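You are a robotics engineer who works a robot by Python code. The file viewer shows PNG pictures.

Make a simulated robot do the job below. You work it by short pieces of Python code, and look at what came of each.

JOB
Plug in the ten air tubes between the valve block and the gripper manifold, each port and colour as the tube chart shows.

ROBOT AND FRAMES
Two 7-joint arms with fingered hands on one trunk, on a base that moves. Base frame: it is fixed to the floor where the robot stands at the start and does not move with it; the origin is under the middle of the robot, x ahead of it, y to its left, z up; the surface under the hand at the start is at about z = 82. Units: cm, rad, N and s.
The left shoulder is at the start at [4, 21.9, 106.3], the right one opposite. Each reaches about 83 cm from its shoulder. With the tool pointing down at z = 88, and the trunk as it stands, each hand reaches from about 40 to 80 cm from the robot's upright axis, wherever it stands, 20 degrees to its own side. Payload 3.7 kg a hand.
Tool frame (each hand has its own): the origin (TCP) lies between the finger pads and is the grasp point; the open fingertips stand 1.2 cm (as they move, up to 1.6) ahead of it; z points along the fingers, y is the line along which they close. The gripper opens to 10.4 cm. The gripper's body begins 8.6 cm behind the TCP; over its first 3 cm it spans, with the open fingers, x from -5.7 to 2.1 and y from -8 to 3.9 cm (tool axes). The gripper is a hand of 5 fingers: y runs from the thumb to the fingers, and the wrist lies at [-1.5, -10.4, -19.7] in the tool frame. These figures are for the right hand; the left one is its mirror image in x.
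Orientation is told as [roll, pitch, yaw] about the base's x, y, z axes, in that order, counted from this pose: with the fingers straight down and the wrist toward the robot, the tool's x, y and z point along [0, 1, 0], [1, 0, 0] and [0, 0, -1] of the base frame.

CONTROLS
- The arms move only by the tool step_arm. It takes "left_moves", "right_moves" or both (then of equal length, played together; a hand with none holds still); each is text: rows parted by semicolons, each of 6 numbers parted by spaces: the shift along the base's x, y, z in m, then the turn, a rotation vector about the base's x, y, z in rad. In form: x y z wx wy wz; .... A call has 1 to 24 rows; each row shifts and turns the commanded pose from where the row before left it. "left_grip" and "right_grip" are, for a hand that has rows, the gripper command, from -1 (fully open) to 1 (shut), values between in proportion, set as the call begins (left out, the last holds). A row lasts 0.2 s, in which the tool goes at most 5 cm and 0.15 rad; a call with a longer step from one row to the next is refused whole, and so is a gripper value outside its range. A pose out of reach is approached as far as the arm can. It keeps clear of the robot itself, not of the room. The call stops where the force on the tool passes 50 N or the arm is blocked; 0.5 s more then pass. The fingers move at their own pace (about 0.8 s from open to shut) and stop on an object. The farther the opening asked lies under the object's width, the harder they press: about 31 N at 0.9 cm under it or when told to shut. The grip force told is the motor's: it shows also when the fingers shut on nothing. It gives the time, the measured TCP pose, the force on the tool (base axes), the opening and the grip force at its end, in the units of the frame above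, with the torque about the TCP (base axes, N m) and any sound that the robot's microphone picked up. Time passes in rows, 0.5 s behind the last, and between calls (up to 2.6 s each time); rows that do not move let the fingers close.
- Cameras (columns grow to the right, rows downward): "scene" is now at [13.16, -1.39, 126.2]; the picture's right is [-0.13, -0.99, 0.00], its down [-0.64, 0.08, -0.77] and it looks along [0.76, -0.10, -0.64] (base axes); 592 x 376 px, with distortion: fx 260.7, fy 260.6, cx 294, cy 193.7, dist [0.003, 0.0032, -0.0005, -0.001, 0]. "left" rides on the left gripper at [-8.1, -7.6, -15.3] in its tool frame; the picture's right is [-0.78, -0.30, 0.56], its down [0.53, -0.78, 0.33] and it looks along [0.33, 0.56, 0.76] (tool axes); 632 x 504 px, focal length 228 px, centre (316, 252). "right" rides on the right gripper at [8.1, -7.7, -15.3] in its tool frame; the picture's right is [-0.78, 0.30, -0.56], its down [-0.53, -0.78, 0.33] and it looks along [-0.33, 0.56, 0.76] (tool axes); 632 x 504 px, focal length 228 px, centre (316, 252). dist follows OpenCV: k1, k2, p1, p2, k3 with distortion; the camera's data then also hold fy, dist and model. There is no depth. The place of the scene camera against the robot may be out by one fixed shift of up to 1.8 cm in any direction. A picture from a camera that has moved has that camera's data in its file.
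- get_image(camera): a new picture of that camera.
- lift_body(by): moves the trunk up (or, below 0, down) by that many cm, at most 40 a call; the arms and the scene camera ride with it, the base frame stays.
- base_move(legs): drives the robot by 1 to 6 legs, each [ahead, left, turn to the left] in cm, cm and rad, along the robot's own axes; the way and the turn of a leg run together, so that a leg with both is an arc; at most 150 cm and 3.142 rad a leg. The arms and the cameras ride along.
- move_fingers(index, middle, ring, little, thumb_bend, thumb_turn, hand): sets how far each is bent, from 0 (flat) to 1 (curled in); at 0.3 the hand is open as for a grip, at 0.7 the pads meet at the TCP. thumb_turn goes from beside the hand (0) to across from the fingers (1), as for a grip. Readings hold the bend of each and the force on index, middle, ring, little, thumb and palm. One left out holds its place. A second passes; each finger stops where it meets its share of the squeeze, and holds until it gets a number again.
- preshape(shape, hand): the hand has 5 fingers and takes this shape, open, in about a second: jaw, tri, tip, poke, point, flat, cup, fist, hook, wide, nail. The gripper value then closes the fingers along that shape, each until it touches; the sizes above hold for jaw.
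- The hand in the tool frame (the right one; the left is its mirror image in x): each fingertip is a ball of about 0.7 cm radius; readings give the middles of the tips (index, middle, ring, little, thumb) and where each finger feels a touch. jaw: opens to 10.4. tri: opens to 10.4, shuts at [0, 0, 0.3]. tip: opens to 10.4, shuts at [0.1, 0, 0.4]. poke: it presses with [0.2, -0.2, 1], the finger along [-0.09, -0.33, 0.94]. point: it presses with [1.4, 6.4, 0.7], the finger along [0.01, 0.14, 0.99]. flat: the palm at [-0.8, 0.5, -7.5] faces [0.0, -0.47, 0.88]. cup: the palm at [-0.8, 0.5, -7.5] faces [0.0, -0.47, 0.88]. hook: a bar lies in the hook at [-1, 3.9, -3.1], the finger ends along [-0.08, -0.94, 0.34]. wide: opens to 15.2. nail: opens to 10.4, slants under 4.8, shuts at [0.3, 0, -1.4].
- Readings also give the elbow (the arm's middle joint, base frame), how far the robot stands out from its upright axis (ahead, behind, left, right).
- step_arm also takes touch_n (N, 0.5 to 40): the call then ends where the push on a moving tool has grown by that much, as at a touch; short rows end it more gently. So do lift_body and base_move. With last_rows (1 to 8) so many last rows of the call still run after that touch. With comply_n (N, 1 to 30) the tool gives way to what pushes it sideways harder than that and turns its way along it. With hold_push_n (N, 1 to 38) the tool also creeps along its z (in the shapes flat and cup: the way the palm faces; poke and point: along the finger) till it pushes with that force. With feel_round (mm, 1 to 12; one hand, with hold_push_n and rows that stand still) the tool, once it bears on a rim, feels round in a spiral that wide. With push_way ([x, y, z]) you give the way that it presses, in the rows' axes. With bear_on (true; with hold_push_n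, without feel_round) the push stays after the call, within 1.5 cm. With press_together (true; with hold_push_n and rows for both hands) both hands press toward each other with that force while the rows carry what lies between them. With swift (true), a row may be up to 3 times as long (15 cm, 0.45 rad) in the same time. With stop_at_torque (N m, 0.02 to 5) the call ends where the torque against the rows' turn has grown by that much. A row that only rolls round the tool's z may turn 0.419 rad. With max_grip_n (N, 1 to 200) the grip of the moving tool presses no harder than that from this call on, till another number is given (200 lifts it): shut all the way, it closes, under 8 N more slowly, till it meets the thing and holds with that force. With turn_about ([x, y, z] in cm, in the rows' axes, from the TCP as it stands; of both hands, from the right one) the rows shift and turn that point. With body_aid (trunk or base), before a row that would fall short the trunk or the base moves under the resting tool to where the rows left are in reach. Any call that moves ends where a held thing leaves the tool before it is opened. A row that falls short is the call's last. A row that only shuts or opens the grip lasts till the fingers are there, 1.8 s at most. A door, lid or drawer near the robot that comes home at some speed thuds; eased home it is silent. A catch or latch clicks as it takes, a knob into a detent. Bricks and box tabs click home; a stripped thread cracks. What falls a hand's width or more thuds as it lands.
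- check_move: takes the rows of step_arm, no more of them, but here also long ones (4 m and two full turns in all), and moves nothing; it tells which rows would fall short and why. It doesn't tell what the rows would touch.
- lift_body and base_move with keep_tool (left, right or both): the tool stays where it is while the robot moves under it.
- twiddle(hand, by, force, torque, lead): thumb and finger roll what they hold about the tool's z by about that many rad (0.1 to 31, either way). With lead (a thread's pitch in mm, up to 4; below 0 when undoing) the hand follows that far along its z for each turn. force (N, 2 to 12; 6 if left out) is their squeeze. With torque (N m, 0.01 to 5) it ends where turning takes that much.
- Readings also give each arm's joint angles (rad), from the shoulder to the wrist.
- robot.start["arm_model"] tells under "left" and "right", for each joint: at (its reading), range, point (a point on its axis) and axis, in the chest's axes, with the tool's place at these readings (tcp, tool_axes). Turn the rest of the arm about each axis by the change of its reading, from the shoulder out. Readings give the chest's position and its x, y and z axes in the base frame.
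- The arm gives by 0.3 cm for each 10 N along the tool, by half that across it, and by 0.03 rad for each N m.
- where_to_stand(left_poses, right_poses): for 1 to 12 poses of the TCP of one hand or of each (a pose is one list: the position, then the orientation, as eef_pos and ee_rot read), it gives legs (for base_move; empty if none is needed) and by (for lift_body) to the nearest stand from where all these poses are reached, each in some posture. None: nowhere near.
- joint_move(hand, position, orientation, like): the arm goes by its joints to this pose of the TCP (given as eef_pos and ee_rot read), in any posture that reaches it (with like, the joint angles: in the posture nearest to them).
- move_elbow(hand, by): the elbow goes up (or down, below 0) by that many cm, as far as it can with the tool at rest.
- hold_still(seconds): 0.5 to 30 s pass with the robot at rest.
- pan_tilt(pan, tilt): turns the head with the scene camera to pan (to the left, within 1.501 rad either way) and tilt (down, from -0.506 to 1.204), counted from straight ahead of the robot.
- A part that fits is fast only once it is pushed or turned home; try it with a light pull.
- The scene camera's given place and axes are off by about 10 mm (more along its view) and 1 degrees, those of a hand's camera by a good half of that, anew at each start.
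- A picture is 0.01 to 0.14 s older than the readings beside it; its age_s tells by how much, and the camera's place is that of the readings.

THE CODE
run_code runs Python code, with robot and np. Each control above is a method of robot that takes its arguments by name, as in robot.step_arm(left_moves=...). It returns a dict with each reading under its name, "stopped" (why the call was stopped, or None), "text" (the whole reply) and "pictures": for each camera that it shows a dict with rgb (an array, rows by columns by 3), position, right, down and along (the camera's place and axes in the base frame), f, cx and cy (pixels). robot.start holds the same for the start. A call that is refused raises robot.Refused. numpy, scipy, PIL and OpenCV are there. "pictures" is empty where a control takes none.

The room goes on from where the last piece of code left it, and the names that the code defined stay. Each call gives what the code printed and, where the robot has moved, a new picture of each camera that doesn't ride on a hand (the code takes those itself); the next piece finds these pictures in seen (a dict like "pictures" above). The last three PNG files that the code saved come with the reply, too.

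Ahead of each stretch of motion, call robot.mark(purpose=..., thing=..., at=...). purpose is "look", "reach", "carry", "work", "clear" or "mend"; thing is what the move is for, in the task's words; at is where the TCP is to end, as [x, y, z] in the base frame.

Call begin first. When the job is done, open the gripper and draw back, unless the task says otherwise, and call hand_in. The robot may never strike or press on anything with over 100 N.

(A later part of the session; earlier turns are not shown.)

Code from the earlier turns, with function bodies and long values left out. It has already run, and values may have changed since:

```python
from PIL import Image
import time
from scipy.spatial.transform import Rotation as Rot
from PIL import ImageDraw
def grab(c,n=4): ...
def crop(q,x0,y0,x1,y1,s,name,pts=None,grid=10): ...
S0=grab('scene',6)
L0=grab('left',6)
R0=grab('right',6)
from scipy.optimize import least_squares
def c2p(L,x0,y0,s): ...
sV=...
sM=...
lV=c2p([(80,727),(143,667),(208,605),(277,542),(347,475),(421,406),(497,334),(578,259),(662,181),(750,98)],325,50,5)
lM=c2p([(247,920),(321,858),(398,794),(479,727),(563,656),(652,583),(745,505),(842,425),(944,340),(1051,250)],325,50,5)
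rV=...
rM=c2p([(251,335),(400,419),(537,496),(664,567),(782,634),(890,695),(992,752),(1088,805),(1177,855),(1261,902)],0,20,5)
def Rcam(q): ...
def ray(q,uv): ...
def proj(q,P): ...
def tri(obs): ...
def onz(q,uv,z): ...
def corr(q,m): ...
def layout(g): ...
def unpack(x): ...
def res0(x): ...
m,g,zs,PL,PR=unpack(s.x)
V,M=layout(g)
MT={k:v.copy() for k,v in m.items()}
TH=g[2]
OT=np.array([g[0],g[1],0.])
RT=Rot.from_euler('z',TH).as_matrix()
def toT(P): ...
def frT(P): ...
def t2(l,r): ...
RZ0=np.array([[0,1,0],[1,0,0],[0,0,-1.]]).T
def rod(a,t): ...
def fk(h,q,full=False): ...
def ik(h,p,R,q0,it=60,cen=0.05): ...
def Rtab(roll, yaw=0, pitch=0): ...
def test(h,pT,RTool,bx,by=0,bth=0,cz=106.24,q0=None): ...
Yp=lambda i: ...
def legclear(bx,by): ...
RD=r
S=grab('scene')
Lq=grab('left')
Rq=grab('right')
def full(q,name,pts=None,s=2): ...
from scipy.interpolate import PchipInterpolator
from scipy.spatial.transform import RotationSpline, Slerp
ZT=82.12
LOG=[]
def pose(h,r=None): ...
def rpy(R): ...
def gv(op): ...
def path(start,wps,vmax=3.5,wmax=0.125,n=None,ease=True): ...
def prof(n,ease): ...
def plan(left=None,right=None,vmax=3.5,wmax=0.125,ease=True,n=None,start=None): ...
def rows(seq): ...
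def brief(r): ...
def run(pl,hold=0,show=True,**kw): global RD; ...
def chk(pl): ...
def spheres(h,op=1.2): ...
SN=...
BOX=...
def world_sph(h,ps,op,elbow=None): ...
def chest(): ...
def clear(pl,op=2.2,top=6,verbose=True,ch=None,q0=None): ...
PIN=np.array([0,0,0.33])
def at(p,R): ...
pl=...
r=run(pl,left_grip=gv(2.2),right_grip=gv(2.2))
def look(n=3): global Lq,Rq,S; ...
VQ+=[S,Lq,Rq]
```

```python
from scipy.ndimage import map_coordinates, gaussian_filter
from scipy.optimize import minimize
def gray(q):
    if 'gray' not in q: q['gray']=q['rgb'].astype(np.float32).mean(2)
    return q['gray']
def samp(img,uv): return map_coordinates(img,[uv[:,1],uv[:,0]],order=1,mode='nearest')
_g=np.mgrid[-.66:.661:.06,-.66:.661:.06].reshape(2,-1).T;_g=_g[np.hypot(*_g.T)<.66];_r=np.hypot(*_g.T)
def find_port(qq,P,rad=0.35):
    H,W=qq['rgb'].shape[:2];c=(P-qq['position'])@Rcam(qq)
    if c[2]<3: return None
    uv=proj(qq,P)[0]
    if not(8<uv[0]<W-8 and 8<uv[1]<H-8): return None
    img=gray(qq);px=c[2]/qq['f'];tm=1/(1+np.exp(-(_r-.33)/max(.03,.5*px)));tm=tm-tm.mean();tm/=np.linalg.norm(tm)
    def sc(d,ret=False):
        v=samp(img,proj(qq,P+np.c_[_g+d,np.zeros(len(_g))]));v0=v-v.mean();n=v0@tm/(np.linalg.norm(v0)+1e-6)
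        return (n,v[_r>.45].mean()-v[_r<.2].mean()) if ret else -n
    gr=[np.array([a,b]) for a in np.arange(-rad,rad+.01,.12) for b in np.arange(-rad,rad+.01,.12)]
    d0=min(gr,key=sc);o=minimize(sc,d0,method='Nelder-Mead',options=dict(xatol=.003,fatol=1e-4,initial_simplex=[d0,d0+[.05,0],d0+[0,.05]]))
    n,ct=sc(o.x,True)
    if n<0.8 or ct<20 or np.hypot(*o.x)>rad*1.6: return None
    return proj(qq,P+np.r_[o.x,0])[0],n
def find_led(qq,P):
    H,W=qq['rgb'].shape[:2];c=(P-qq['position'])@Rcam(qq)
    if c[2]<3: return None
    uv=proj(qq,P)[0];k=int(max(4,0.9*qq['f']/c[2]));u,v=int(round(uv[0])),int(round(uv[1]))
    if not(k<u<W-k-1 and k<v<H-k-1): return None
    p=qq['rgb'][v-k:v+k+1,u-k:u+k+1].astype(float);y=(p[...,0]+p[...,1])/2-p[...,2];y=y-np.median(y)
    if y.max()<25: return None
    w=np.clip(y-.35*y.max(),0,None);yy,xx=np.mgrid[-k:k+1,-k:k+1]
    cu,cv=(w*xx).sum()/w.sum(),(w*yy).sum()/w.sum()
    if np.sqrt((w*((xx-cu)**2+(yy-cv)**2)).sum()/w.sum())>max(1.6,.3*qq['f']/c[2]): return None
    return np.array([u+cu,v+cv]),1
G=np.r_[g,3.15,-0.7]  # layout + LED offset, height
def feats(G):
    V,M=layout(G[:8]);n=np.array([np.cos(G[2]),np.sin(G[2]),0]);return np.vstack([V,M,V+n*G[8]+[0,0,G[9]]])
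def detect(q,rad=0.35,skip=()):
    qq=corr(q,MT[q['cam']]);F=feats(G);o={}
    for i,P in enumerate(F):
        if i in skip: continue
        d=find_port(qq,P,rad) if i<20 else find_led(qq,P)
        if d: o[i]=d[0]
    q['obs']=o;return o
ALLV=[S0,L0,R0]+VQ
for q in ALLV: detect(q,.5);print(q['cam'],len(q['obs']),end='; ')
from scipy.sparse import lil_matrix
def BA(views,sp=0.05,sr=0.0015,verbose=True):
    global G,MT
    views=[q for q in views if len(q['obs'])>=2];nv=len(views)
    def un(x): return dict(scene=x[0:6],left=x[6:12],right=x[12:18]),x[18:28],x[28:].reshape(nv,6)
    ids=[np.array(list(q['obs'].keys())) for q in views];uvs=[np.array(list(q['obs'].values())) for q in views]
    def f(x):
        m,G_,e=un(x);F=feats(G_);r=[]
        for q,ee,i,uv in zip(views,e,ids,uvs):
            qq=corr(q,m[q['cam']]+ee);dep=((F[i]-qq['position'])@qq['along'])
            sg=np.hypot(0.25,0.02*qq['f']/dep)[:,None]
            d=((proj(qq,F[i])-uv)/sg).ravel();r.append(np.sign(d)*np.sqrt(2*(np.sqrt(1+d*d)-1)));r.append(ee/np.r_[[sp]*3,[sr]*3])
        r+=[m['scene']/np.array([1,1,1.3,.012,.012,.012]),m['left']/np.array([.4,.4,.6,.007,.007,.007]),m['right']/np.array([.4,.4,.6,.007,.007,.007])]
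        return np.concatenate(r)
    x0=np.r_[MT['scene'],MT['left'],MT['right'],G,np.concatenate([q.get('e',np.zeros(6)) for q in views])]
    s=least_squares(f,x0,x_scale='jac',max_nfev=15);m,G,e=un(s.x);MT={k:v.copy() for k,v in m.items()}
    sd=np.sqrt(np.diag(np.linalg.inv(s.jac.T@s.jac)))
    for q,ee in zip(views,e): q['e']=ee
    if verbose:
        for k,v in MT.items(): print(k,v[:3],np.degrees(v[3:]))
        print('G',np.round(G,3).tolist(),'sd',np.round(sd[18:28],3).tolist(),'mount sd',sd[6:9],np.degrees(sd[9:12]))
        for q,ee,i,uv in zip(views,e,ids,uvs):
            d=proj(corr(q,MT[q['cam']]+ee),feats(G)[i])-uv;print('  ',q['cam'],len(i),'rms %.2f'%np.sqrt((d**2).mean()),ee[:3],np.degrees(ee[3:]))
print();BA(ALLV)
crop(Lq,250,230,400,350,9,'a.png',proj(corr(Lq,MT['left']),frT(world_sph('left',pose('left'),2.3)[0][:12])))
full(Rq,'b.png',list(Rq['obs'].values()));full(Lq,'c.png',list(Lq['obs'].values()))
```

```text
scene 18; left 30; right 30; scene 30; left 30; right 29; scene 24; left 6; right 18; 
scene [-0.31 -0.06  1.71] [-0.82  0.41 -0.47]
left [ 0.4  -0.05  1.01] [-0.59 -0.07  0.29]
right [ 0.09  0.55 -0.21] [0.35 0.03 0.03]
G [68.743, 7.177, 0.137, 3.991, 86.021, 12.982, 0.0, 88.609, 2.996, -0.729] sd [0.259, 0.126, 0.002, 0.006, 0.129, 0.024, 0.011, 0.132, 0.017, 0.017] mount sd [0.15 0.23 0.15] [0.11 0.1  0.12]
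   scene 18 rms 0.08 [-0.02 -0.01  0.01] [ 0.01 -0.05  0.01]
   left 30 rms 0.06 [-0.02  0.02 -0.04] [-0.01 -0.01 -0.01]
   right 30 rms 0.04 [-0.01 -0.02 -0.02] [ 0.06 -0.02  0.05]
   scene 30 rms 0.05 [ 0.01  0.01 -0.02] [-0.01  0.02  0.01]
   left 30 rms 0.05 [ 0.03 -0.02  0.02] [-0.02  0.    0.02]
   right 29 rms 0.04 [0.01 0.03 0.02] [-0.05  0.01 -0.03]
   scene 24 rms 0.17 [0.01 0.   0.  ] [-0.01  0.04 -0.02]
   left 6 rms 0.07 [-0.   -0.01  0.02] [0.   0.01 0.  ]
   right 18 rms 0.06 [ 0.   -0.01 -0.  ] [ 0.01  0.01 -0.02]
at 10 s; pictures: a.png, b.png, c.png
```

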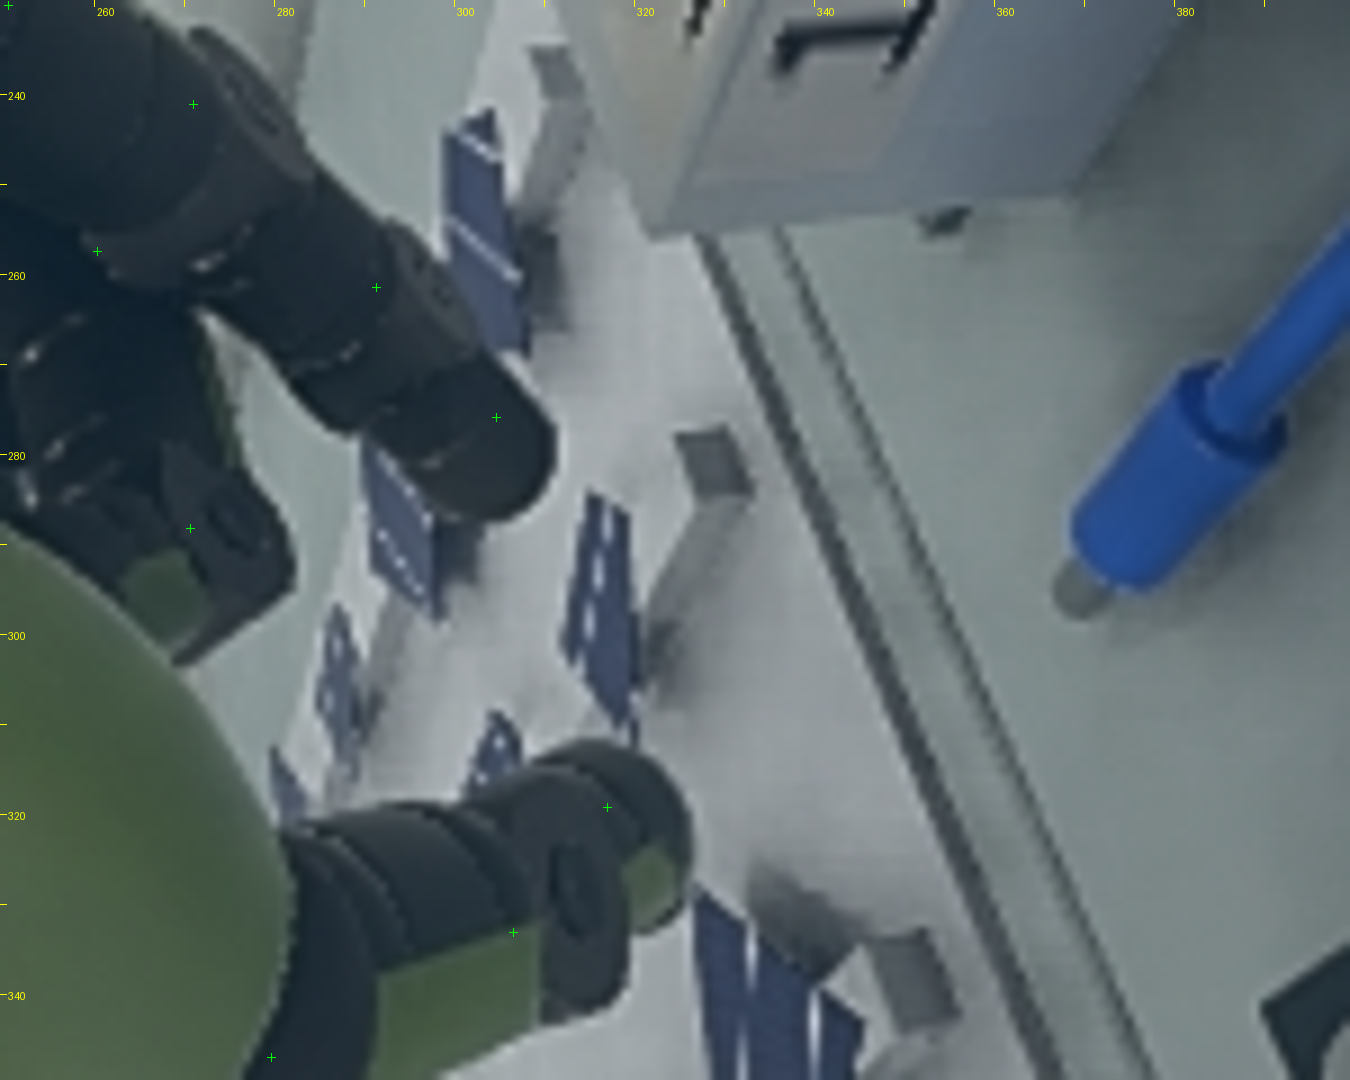

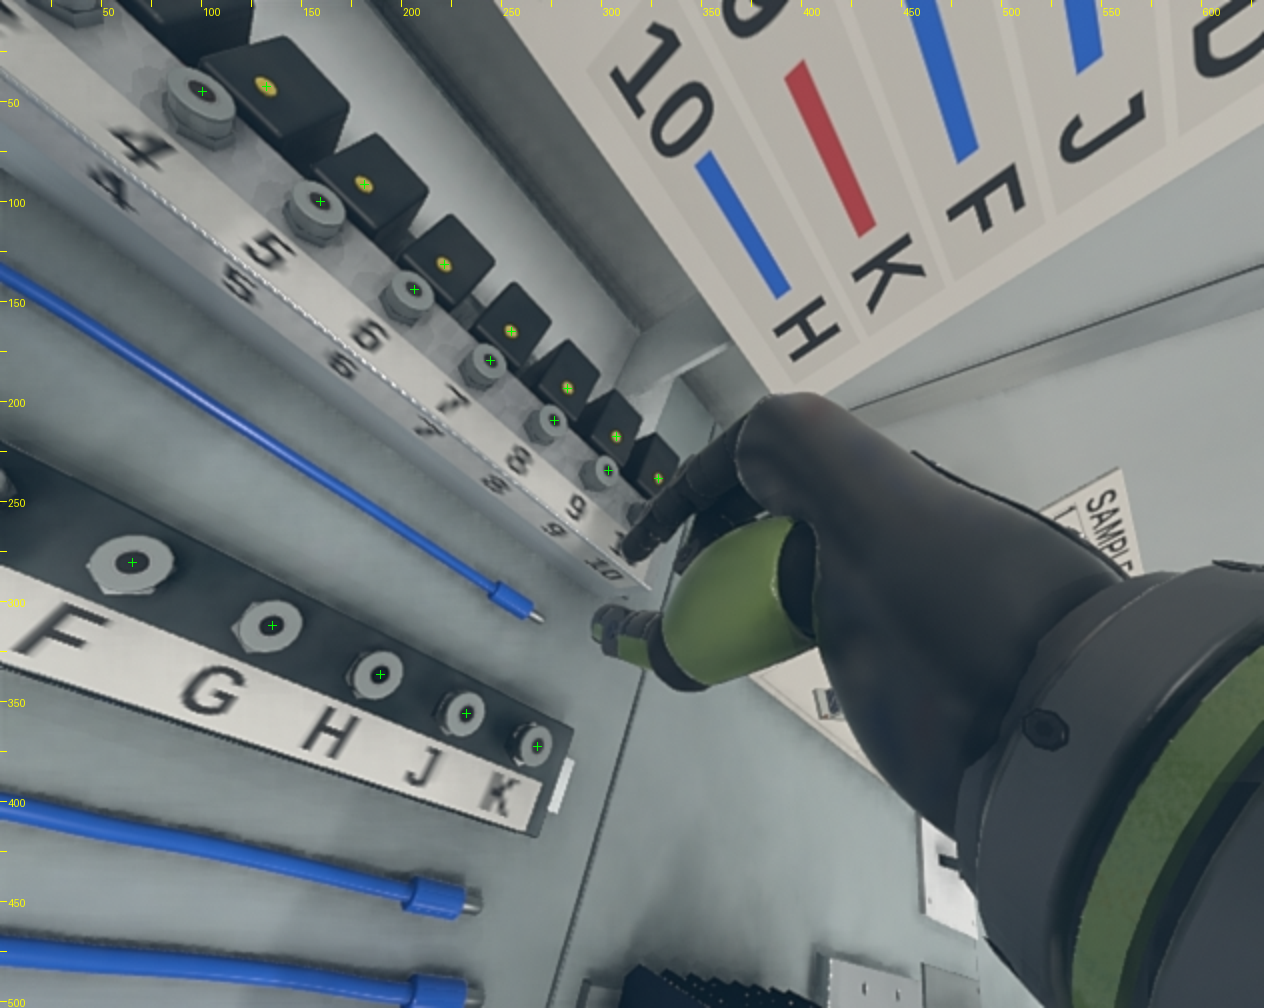

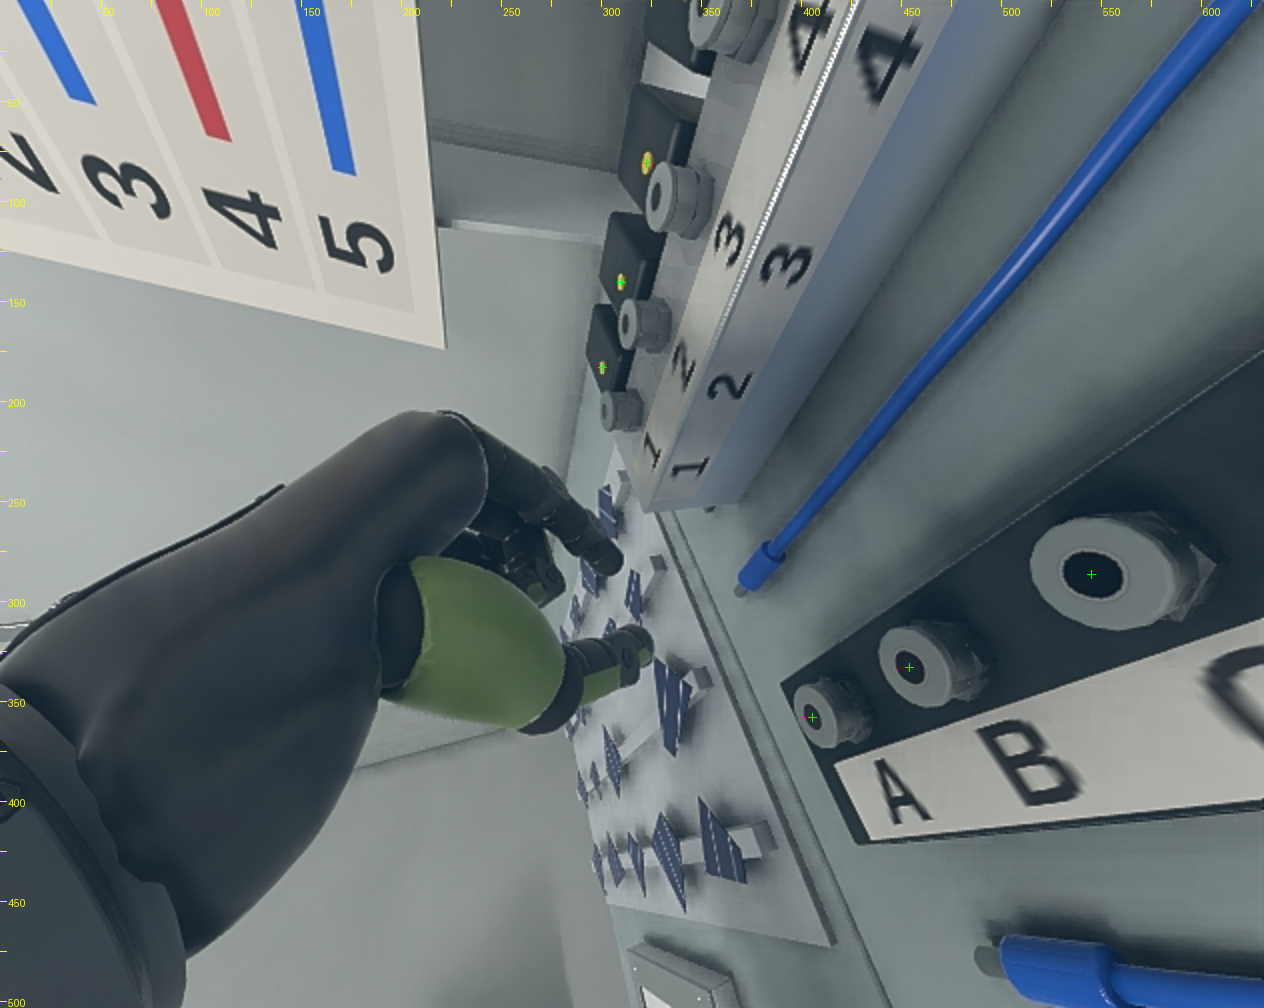

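```python
def mosaic(ims,name):
    W=sum(i.width for i in ims);H=max(i.height for i in ims);o=Image.new('RGB',(W,H));x=0
    for i in ims: o.paste(i,(x,0));x+=i.width
    o.save(name)
def tips(h,r=None):
    r=r or RD;p,R=pose(h,r);return frT(p+np.array(r[h+'_fingertips'])[[0,4]]@R.T)
def gam(q,gm=0.55):
    q2=dict(q);q2['rgb']=(255*(q['rgb']/255.)**gm).astype(np.uint8);return q2
ims=[]
for q,h,x0 in((Lq,'left',285),(Rq,'right',285)):
    qq=corr(q,MT[h]);uv=proj(qq,tips(h));print(h,uv)
    im=crop(gam(q),x0,255,x0+50,340,12,'t.png',uv);d=ImageDraw.Draw(im)
    for (u,v),P in zip(uv,tips(h)):
        rr=0.7*q['f']/((P-qq['position'])@qq['along'])*12;X=(u-x0+.5)*12;Y=(v-255+.5)*12;d.ellipse([X-rr,Y-rr,X+rr,Y+rr],outline=(255,0,0))
    ims.append(im)
mosaic(ims,'a.png')
```

```text
left [[303.89 276.26]
 [317.98 320.09]]
right [[318.75 272.96]
 [308.88 310.03]]
at 10 s; pictures: t.png, a.png
```

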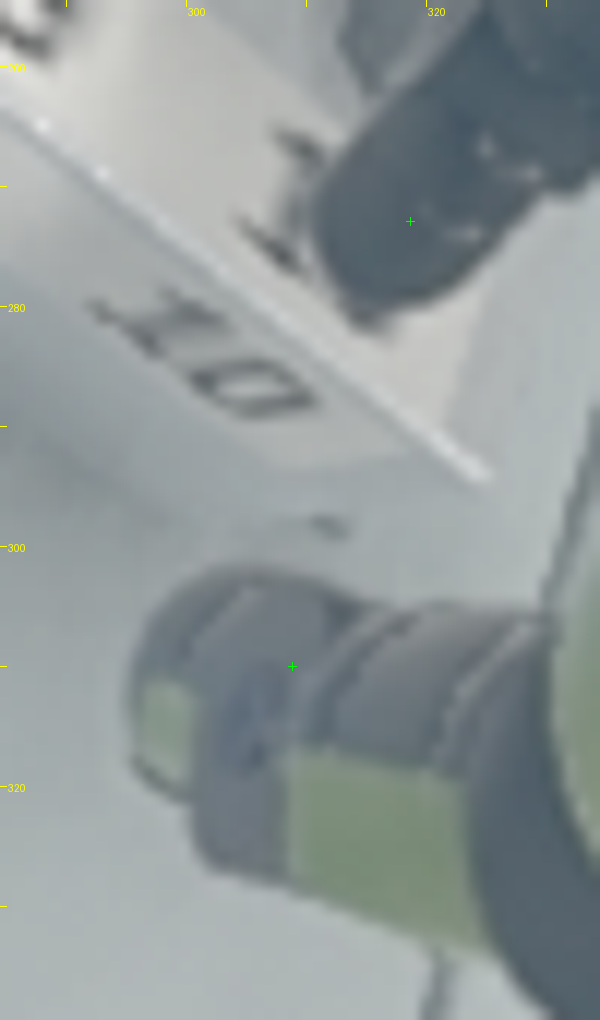

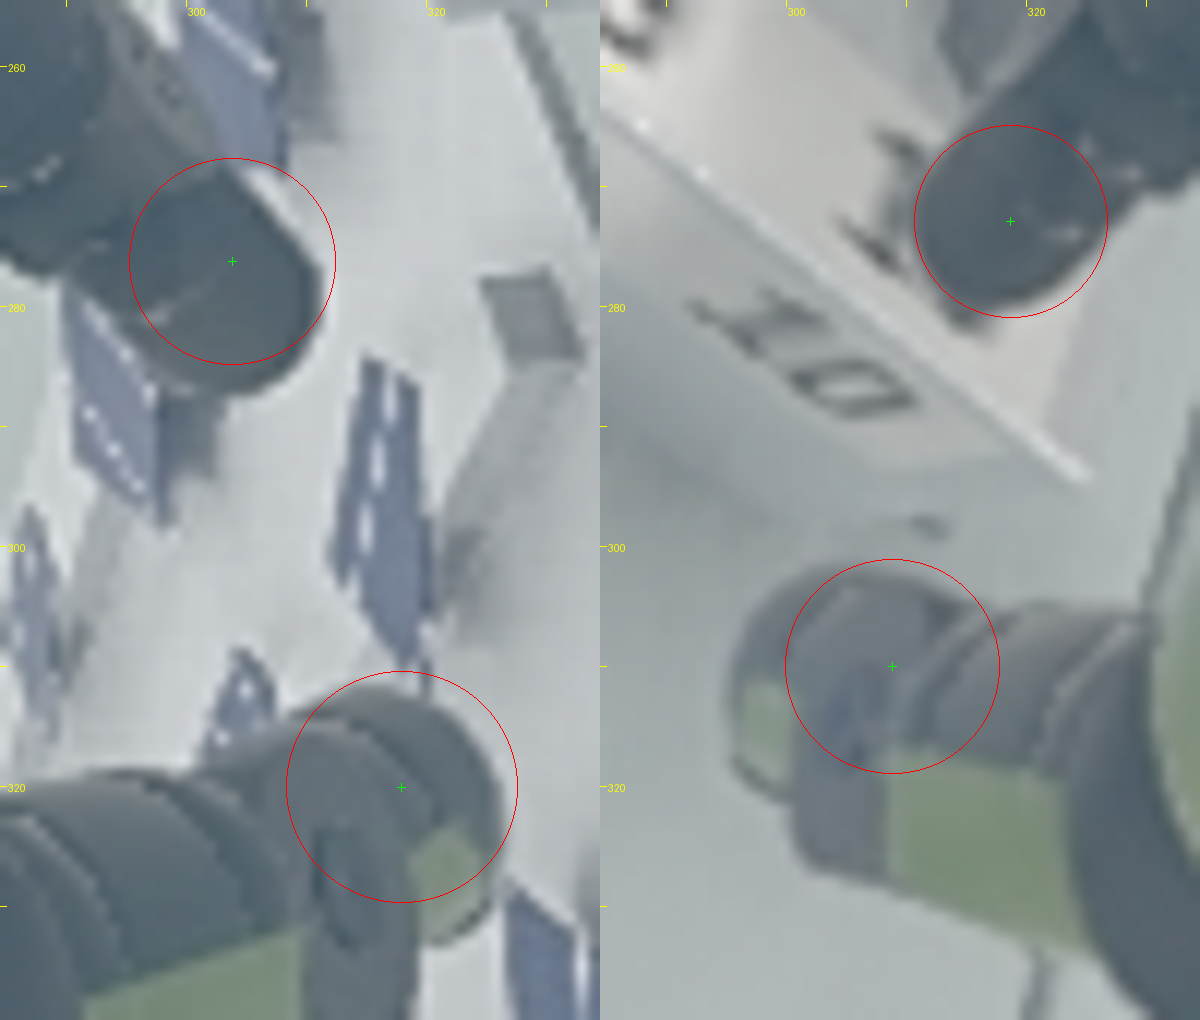

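```python
TIPOBS=[(Lq,tips('left'),np.array([[302.9,278.8],[316.0,322.3]])),(Rq,tips('right'),np.array([[318.7,272.2],[305.8,311.2]]))]
def BA(views,sp=0.04,sr=0.0012,verbose=1):
    global G,MT,TH,OT,RT,V,M
    views=[q for q in views if len(q.get('obs',{}))>=2];nv=len(views)
    def un(x): return dict(scene=x[0:6],left=x[6:12],right=x[12:18]),x[18:28],x[28:].reshape(nv,6)
    ids=[np.array(list(q['obs'].keys())) for q in views];uvs=[np.array(list(q['obs'].values())) for q in views]
    def f(x):
        m,G_,e=un(x);F=feats(G_);r=[]
        for q,ee,i,uv in zip(views,e,ids,uvs):
            qq=corr(q,m[q['cam']]+ee);dep=((F[i]-qq['position'])@qq['along'])
            sg=np.hypot(0.12,0.01*qq['f']/dep)[:,None]
            d=((proj(qq,F[i])-uv)/sg).ravel();r.append(np.sign(d)*np.sqrt(2*(np.sqrt(1+d*d)-1)));r.append(ee/np.r_[[sp]*3,[sr]*3])
        r+=[m['scene']/np.array([1,1,1.3,.012,.012,.012]),m['left']/np.array([.4,.4,.6,.007,.007,.007]),m['right']/np.array([.4,.4,.6,.007,.007,.007])]
        r.append([(G_[3]-4)/.001,(G_[5]-13)/.01,G_[6]/.005])
        for q,P,uv in TIPOBS: r.append(((proj(corr(q,m[q['cam']]),P)-uv)/1.4).ravel())
        return np.concatenate(r)
    x0=np.r_[MT['scene'],MT['left'],MT['right'],G,np.concatenate([q.get('e',np.zeros(6)) for q in views])]
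    n=len(f(x0));sp_=lil_matrix((n,len(x0)),dtype=int);sp_[:,:28]=1;k=0
    for j,i in enumerate(ids): sp_[k:k+2*len(i)+6,28+6*j:34+6*j]=1;k+=2*len(i)+6
    from scipy.optimize._numdiff import approx_derivative,group_columns
    grp=group_columns(sp_);jac=lambda x:approx_derivative(f,x,method='2-point',abs_step=1e-6,sparsity=(sp_,grp)).toarray()
    s=least_squares(f,x0,jac=jac,x_scale='jac',max_nfev=12);m,G,e=un(s.x);MT={k:v.copy() for k,v in m.items()}
    sd=np.sqrt(np.diag(np.linalg.inv(s.jac.T@s.jac)))
    for q,ee in zip(views,e): q['e']=ee
    TH=G[2];OT=np.array([G[0],G[1],0.]);RT=Rot.from_euler('z',TH).as_matrix();V,M=layout(G[:8])
    if verbose:
        print('; '.join('%s %s %s'%(k,v[:3],np.degrees(v[3:])) for k,v in MT.items()))
        print('G',np.round(G,3).tolist(),'sd',np.round(sd[[18,19,22]],3),'e rms',np.sqrt((e**2).mean(0))*[1,1,1,57,57,57])
    if verbose>1:
        for q,ee,i,uv in zip(views,e,ids,uvs):
            d=proj(corr(q,MT[q['cam']]+ee),feats(G)[i])-uv;print('  ',q['cam'],len(i),'rms %.2f'%np.sqrt((d**2).mean()),ee[:3],np.degrees(ee[3:]))
BA(ALLV)
def cam(q): return corr(q,MT[q['cam']]+q.get('e',0))
def colmask(q,col):
    k='m'+col
    if k not in q:
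        a=q['rgb'].astype(np.float32);s_=a.sum(2)+25
        if col=='b': c=(a[...,2]-a[...,0])/s_;m=np.clip((c-.07)/(.27-.07),0,1)*np.clip((a[...,2]-a[...,1]-6)/14,0,1)
        else: c=(a[...,0]-a[...,1])/s_;m=np.clip((c+.01)/(.22+.01),0,1)
        q[k]=m
    return q[k]
RS,LS,RTB,LST=0.6,2.5,0.3,1.3
def cyl_sd(o,D,c,d,r,a0,a1):
    """least signed distance from rays to a cylinder (axis c+t*d, a0<t<a1)"""
    t0=(D@(c+d*(a0+a1)/2-o));h=(a1-a0)/2;cc=c+d*(a0+a1)/2;lo=t0-h-r-.5;hi=t0+h+r+.5
    def sd(t):
        P=o+D*t[:,None]-cc;a=P@d;rad=np.sqrt(np.maximum((P*P).sum(1)-a*a,0));x=rad-r;y=np.abs(a)-h
        return np.minimum(np.maximum(x,y),0)+np.hypot(np.maximum(x,0),np.maximum(y,0))
    for _ in range(16):
        m1=lo+(hi-lo)*.45;m2=lo+(hi-lo)*.55;k=sd(m1)<sd(m2);hi=np.where(k,m2,hi);lo=np.where(k,lo,m1)
    return sd((lo+hi)/2)
def dirv(yaw,el): return np.array([np.cos(el)*np.cos(yaw),np.cos(el)*np.sin(yaw),np.sin(el)])
def patch(qq,c,d,col,rad=1.0,back=2.2,hand=False):
    P=np.array([c+d*t for t in (-back,0,1.6)]);dep=(c-qq['position'])@qq['along']
    if dep<3: return None
    uv=proj(qq,P);k=rad*qq['f']/dep*1.6+2;H,W=qq['rgb'].shape[:2]
    x0,y0=np.floor(uv.min(0)-k).astype(int);x1,y1=np.ceil(uv.max(0)+k).astype(int)
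    x0=max(x0,0);y0=max(y0,0);x1=min(x1,W);y1=min(y1,H)
    if x1-x0<4 or y1-y0<4: return None
    st=max(1,int((x1-x0)*(y1-y0)/2500)**.5//1);yy,xx=np.mgrid[y0:y1:int(st),x0:x1:int(st)];D=ray(qq,np.c_[xx.ravel(),yy.ravel()])
    keep=cyl_sd(qq['position'],D,c,d,rad,-back,1.7)<0
    if keep.sum()<10: return None
    return dict(o=qq['position'],D=D[keep],m=colmask(qq,col)[yy,xx].ravel()[keep],px=dep/qq['f'],uv=np.c_[xx.ravel(),yy.ravel()][keep],rgb=qq['rgb'][yy,xx].reshape(-1,3)[keep].astype(float))
def sil(p,c,d,rs=None,ls=None,soft=.45):
    rs=rs or RS;ls=ls or LS
    s_=np.minimum(cyl_sd(p['o'],p['D'],c,d,rs,-ls/2,ls/2),cyl_sd(p['o'],p['D'],c,d,RTB,-5,0))
    return 1/(1+np.exp(np.clip(s_/(soft*p['px']),-30,30)))
def fit_lying(qs,cT,yaw,col,z=None,free=False,it=2):
    """sleeve lying on the table; table frame centre, yaw of the stem direction (deg)"""
    x=np.r_[cT,np.radians(yaw),RS,LS]
    for k in range(it):
        ps=[patch(cam(q),frT(x[:3]),RT@dirv(x[3],0),col,rad=1.05) for q in qs];ps=[p for p in ps if p]
        def f(y):
            r=[(sil(p,frT(y[:3]),RT@dirv(y[3],0),y[4],y[5],soft=.45 if k else 1.)-p['m'])/np.sqrt(max(1,len(p['m'])/300)) for p in ps]
            r.append([0 if z is None else (y[2]-z)*30,(y[4]-RS)*(.1 if free else 10),(y[5]-LS)*(.1 if free else 30)]);return np.concatenate(r)
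        s=least_squares(f,x,diff_step=None,x_scale=[.1,.1,.1,.05,.05,.1],loss='soft_l1',f_scale=.3,max_nfev=20,jac=lambda y:np.array([(f(y+e)-f(y-e))/.02 for e in np.eye(6)*.01]).T);x=s.x
    return x[:3],float(np.degrees(x[3])),x[4:],float(np.sqrt(np.mean(s.fun**2)))
t0=time.time()
for nm,qs,c,yw in [('T0L',[Lq,S,VQ[1],L0,R0],toT(np.r_[PL[0],zs]),90),('T0R',[Rq,S,VQ[1],VQ[2],L0],toT(np.r_[PR[0],zs]),-90),('T1R',[Rq,S,VQ[2],L0],toT(np.r_[PR[1],zs]),-90),('T9L',[S,VQ[1],L0,S0],toT(np.r_[PL[9],zs]),90)]:
    c=c+[-.3,-.3,.1];print(nm,fit_lying(qs,c,yw,'b',free=True,it=3))
print(time.time()-t0)
```

```text
scene [-0.12 -0.09  1.78] [-0.83  0.38 -0.5 ]; left [ 0.49 -0.24  1.01] [-0.65 -0.09  0.28]; right [ 0.22  0.6  -0.02] [0.42 0.03 0.02]
G [68.909, 7.035, 0.138, 3.999, 85.899, 13.007, -0.002, 88.495, 3.006, -0.732] sd [0.07 0.05 0.07] e rms [0.03 0.03 0.03 0.02 0.03 0.03]
T0L (array([ 6.22, 20.96, 82.65]), 90.40134048944952, array([0.57, 2.36]), 0.0822511806020108)
T0R (array([  6.21, -15.02,  82.66]), -90.20345406673864, array([0.58, 2.37]), 0.08266597438136633)
T1R (array([ -6.53, -18.04,  82.66]), -90.23570648596237, array([0.58, 2.39]), 0.05894184609296052)
T9L (array([-29.15,  16.76,  82.61]), 89.90987694257585, array([0.58, 2.44]), 0.0894903293529072)
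72.30678510665894
at 10 s; pictures: none, as the robot has not moved
```

```python
RS,LS=0.59,2.4;ZS=82.65;ZT=82.05;PIN=np.array([0,0,0.38])
Rg=Rtab(40,0.4,-2)
robot.mark(purpose="reach",thing="air tube between the blocks, left sleeve",at=[float(v) for v in frT([6.0,20.8,83.0])])
pl=plan(left=[at([6.0,20.8,85.2],Rg)],vmax=2);r=run(pl)
pl=plan(left=[at([6.0,20.8,82.6],Rg)],vmax=0.35,ease=False);r=run(pl,touch_n=2.0)
print(toT(tips('left')))
look();crop(gam(Lq,.7),220,190,420,360,5,'a.png')
```

```text
t=10.4 stopped=None
  l p[ 5.92 20.68 85.59] rpy[39.7 -2.3  0.4] F[-3.9 -0.1  2.7] T[-0.02 -0.19 -0.07] op1.89 gf0.1 ff[5.6, 0.0, 0.1, 0.0, 0.1, 0.0] elb[-19.  35. 107.]
  r p[  5.96 -14.53  92.48] rpy[-11.7   0.1  -0.2] F[-0.1  0.1  1. ] T[-0.02  0.   -0.01] op1.76 gf0.0 ff[0.0, 0.0, 0.0, 0.0, 0.0, 0.0] elb[-25. -34. 110.]
  {'left_touch': [[-0.39, 3.44, -2.14], None, None, None, None], "left joints allow a turn about the tool's z of": [2.094, -1.745]}
t=11.2 stopped=stopped in row 2 (left hand): the force on the tool changed by as much as was asked; the commanded pose now lies on the row's line, as far along as the tool got
  l p[ 5.9  20.55 85.31] rpy[39.7 -2.3  0.3] F[-7.5  0.7  0.9] T[-0.01 -0.16 -0.08] op2.09 gf0.0 ff[8.1, 0.0, 0.0, 0.0, 0.1, 0.0] elb[-18.  35. 107.]
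  r p[  6.   -14.5   92.47] rpy[-11.7   0.1  -0.2] F[ 0.   0.9 -0.6] T[0.02 0.02 0.02] op1.76 gf0.0 ff[0.1, 0.0, 0.1, 0.0, 0.0, 0.0] elb[-24. -34. 110.]
  {'left_touch': [[-0.44, 3.62, -2.3], None, None, None, None], "left joints allow a turn about the tool's z of": [2.094, -1.745], 'stopped in row 2 (left hand)': "the force on the tool changed by as much as was asked; the commanded pose now lies on the row's line, as far along as the tool got"}
[[ 7.5  20.76 85.19]
 [ 4.03 20.83 84.92]]
at 11 s; pictures: scene, a.png
```

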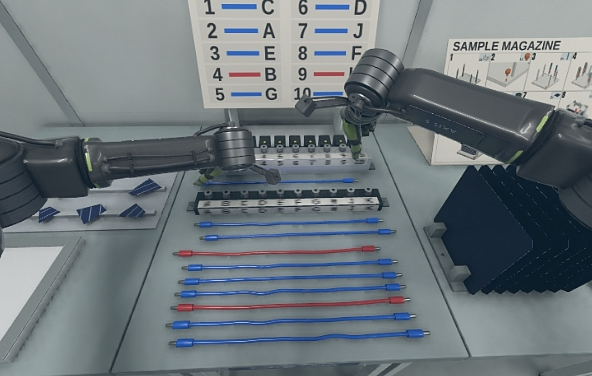

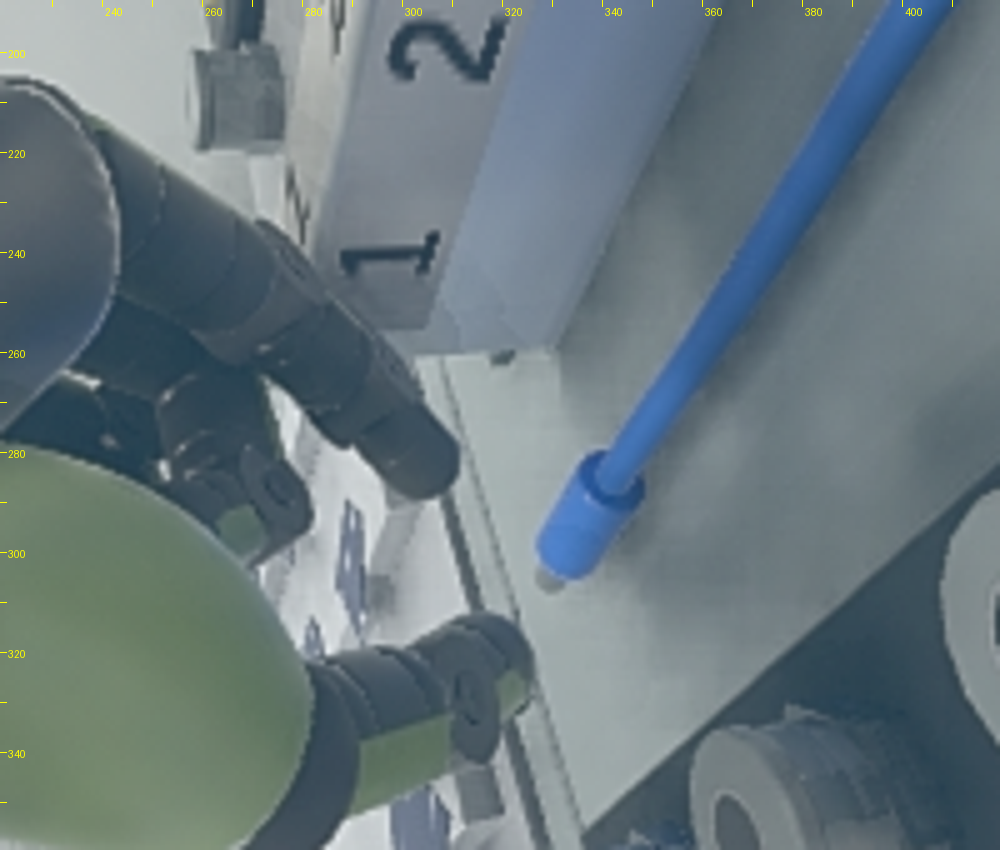

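```python
def toolcam(q,h):
    p,R=pose(h,q['RD']);qq=corr(q,MT[h]);o=dict(qq);Rw=RT@R
    o['position']=Rw.T@(qq['position']-frT(p));o['right'],o['down'],o['along']=(Rw.T@Rcam(qq)).T;return o
tc=toolcam(Lq,'left');print(tc['position'])
def onx(q,uv,x):
    d=ray(q,uv);return q['position']+d*((x-q['position'][0])/d[:,0])[:,None]
pts=[]
for y in range(-7,6):
    for z in range(-9,2): pts.append((0,y,z))
im=crop(gam(Lq,.55),170,190,350,390,6,'t.png');d=ImageDraw.Draw(im)
def XY(P): uv=proj(tc,np.array(P,float));return [((u-170+.5)*6,(v-190+.5)*6) for u,v in uv]
for y in range(-6,6): d.line(XY([(0,y,-9),(0,y,1)]),fill=(255,255,0));d.text(XY([(0,y,1.2)])[0],'y%d'%y,fill=(255,0,0))
for z in range(-9,2): d.line(XY([(0,-6,z),(0,5,z)]),fill=(0,255,255));d.text(XY([(0,-6.1,z)])[0],'z%d'%z,fill=(255,0,0))
im.save('a.png');import os;os.remove('t.png')
qq=cam(Lq)
for nm,uv in [('valve bottom corner',(557,348)),]:
    print(nm,toT(onz(qq,c2p([uv],220,190,5),ZT)))
print(RD['left_fingertips'],RD['left_bend'])
```

```text
[ -8.28  -7.04 -14.18]
valve bottom corner [[ 9.62 20.97 82.05]]
[[0.04, 1.59, 0.27], [0.86, -0.4, -4.72], [2.47, -0.74, -5.43], [3.57, -0.77, -6.16], [0.02, -1.89, 0.43]] [0.63, 0.93, 0.95, 0.96, 0.63, 1.0]
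at 11 s; pictures: a.png
```

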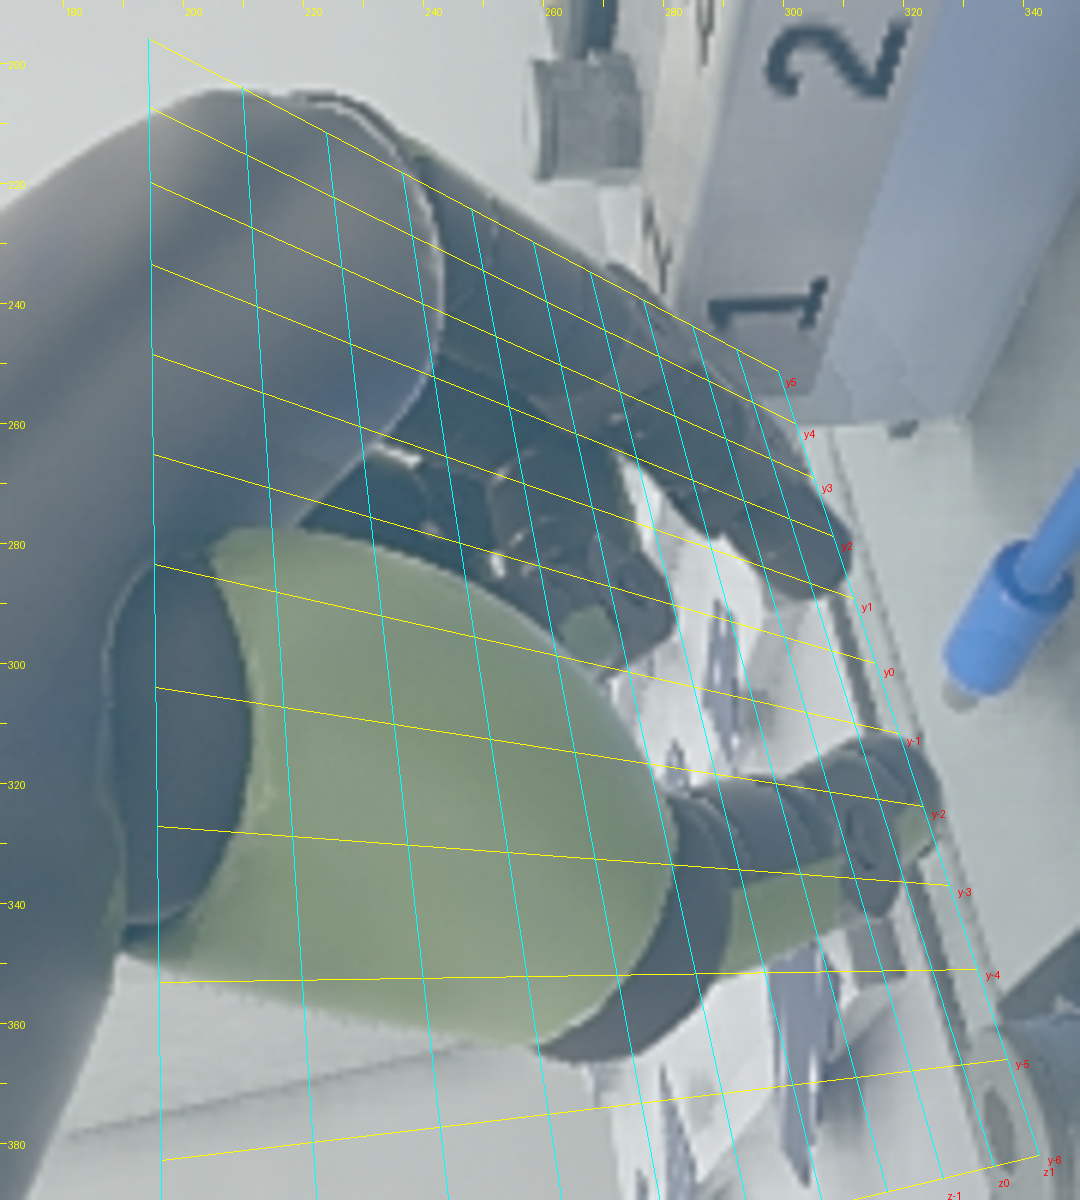

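```python
BOX['valve']=([9.6,-21,0],[14.3,21,87.0])
Rg=Rtab(40,0.4,-5.3)
pl=plan(left=[at([5.55,20.8,84.9],Rg)],vmax=0.5,wmax=0.04);r=run(pl,show=False)
pl=plan(left=[at([5.6,20.8,82.6],Rg)],vmax=0.35,ease=False);r=run(pl,touch_n=2.5)
print(toT(tips('left')))
look();crop(gam(Lq,.7),220,190,420,380,4,'a.png')
```

```text
t=13.1 stopped=stopped in row 3 (left hand): the force on the tool changed by as much as was asked; the commanded pose now lies on the row's line, as far along as the tool got
  l p[ 5.72 20.64 84.97] rpy[40.5 -4.9  0.2] F[-1.5 -0.3 -0.3] T[ 0.    0.   -0.03] op1.97 gf0.1 ff[1.9, 0.0, 0.0, 0.1, 0.0, 0.0] elb[-19.  35. 106.]
  r p[  6.13 -14.65  92.48] rpy[-11.7   0.1  -0.2] F[-0.  -0.2  0.6] T[0.01 0.02 0.  ] op1.76 gf0.2 ff[0.0, 0.0, 0.0, 0.1, 0.1, 0.0] elb[-25. -34. 111.]
  {'left_touch': [[-0.21, 3.8, -2.74], None, None, None, None], "left joints allow a turn about the tool's z of": [2.269, -1.745], 'stopped in row 3 (left hand)': "the force on the tool changed by as much as was asked; the commanded pose now lies on the row's line, as far along as the tool got"}
[[ 7.77 20.95 84.75]
 [ 3.87 20.93 84.49]]
at 13 s; pictures: scene, a.png
```

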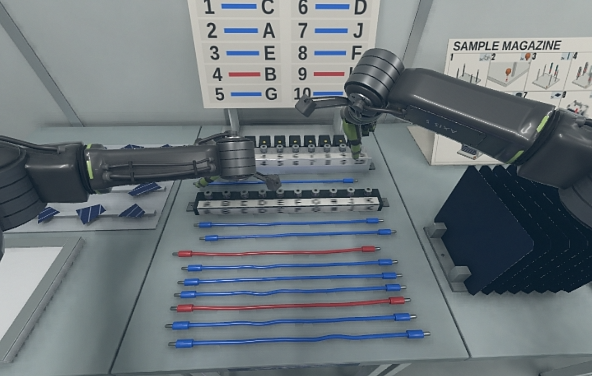

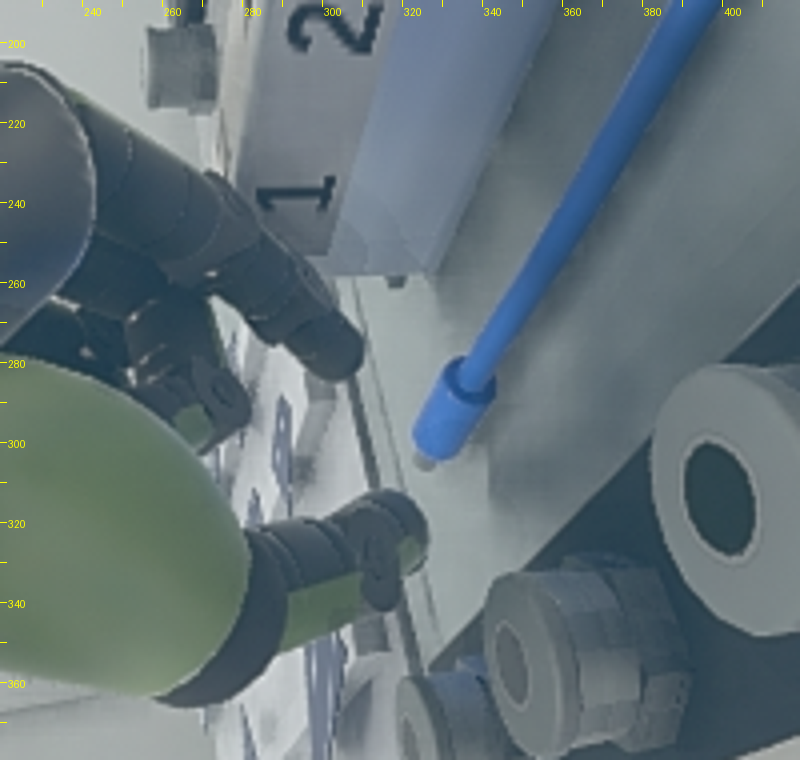

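```python
pl=plan(left=[at([5.35,20.85,84.4],Rg),at([5.3,20.85,82.7],Rg)],vmax=0.35,ease=False);r=run(pl,touch_n=5)
print(toT(tips('left')))
look();crop(gam(Lq,.7),220,190,420,380,4,'a.png')
```

```text
t=15.0 stopped=None
  l p[ 5.37 20.7  83.21] rpy[39.8 -5.2  0.6] F[ 1.  -0.1  4.3] T[0.02 0.1  0.02] op1.95 gf0.1 ff[0.2, 0.0, 0.1, 0.0, 3.9, 0.0] elb[-19.  35. 106.]
  r p[  6.1  -14.68  92.52] rpy[-11.7   0.1  -0.2] F[-0.2 -0.2  0.2] T[-0.02  0.03  0.  ] op1.76 gf0.0 ff[0.0, 0.0, 0.0, 0.0, 0.0, 0.0] elb[-25. -34. 111.]
  {'left_touch': [None, None, None, None, [-0.2, -2.2, 1.22]], "left joints allow a turn about the tool's z of": [2.269, -1.745]}
[[ 7.31 21.06 83.  ]
 [ 3.63 21.03 82.94]]
at 15 s; pictures: scene, a.png
```

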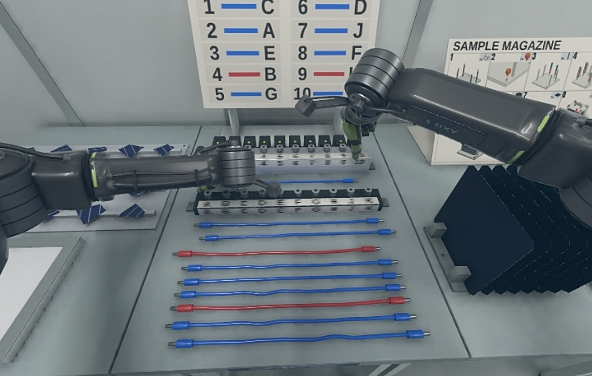

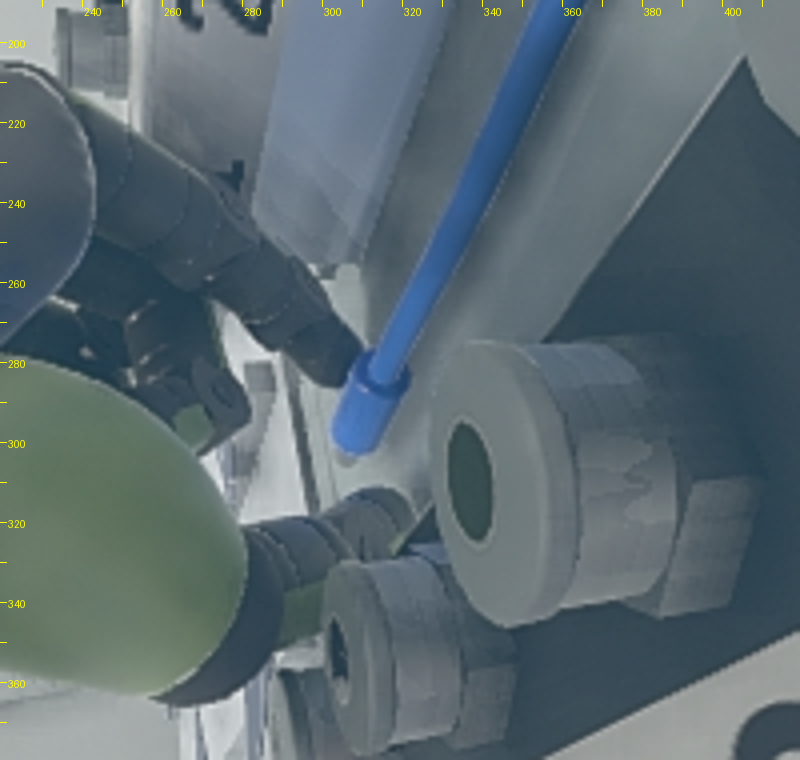

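```python
def still(h,n=3,show=True,**kw):
    global RD
    hs=[h] if isinstance(h,str) else h
    r=robot.step_arm(**{x+'_moves':';'.join(['0 0 0 0 0 0']*n) for x in hs},**kw);RD=r;LOG.append(r['text'])
    if show: print(brief(r))
    return r
r=still('left',1,left_grip=1,max_grip_n=20)
print(r['left_fingertips'],toT(tips('left')))
look();crop(gam(Lq,.7),260,240,360,350,7,'a.png')
```

```text
t=16.5 stopped=None
  l p[ 5.45 20.67 83.61] rpy[40.  -5.5  0.9] F[ 0.7 -0.1 10.2] T[0.05 0.01 0.08] op0.10 gf12.0 ff[15.9, 0.1, 0.1, 0.0, 16.6, 0.0] elb[-19.  35. 106.]
  r p[  5.93 -14.7   92.55] rpy[-11.7   0.   -0.2] F[-0.1 -0.3  0. ] T[0.06 0.   0.  ] op1.76 gf0.2 ff[0.1, 0.0, 0.0, 0.0, 0.0, 0.0] elb[-25. -34. 111.]
  {'left_mean force': [-0.35, -0.12, 4.35], 'left_touch': [[-0.18, -0.01, 0.43], None, None, None, [0.12, -0.36, 0.71]], 'right_mean force': [-0.06, -0.26, 0.18], "left joints allow a turn about the tool's z of": [2.269, -1.745]}
[[-0.18, 0.37, 0.29], [0.93, -0.42, -5.3], [2.43, -0.8, -6.16], [3.67, -0.72, -6.7], [0.47, -0.35, 0.04]] [[ 5.84 20.73 83.31]
 [ 5.06 21.05 83.85]]
at 16 s; pictures: scene, a.png
```

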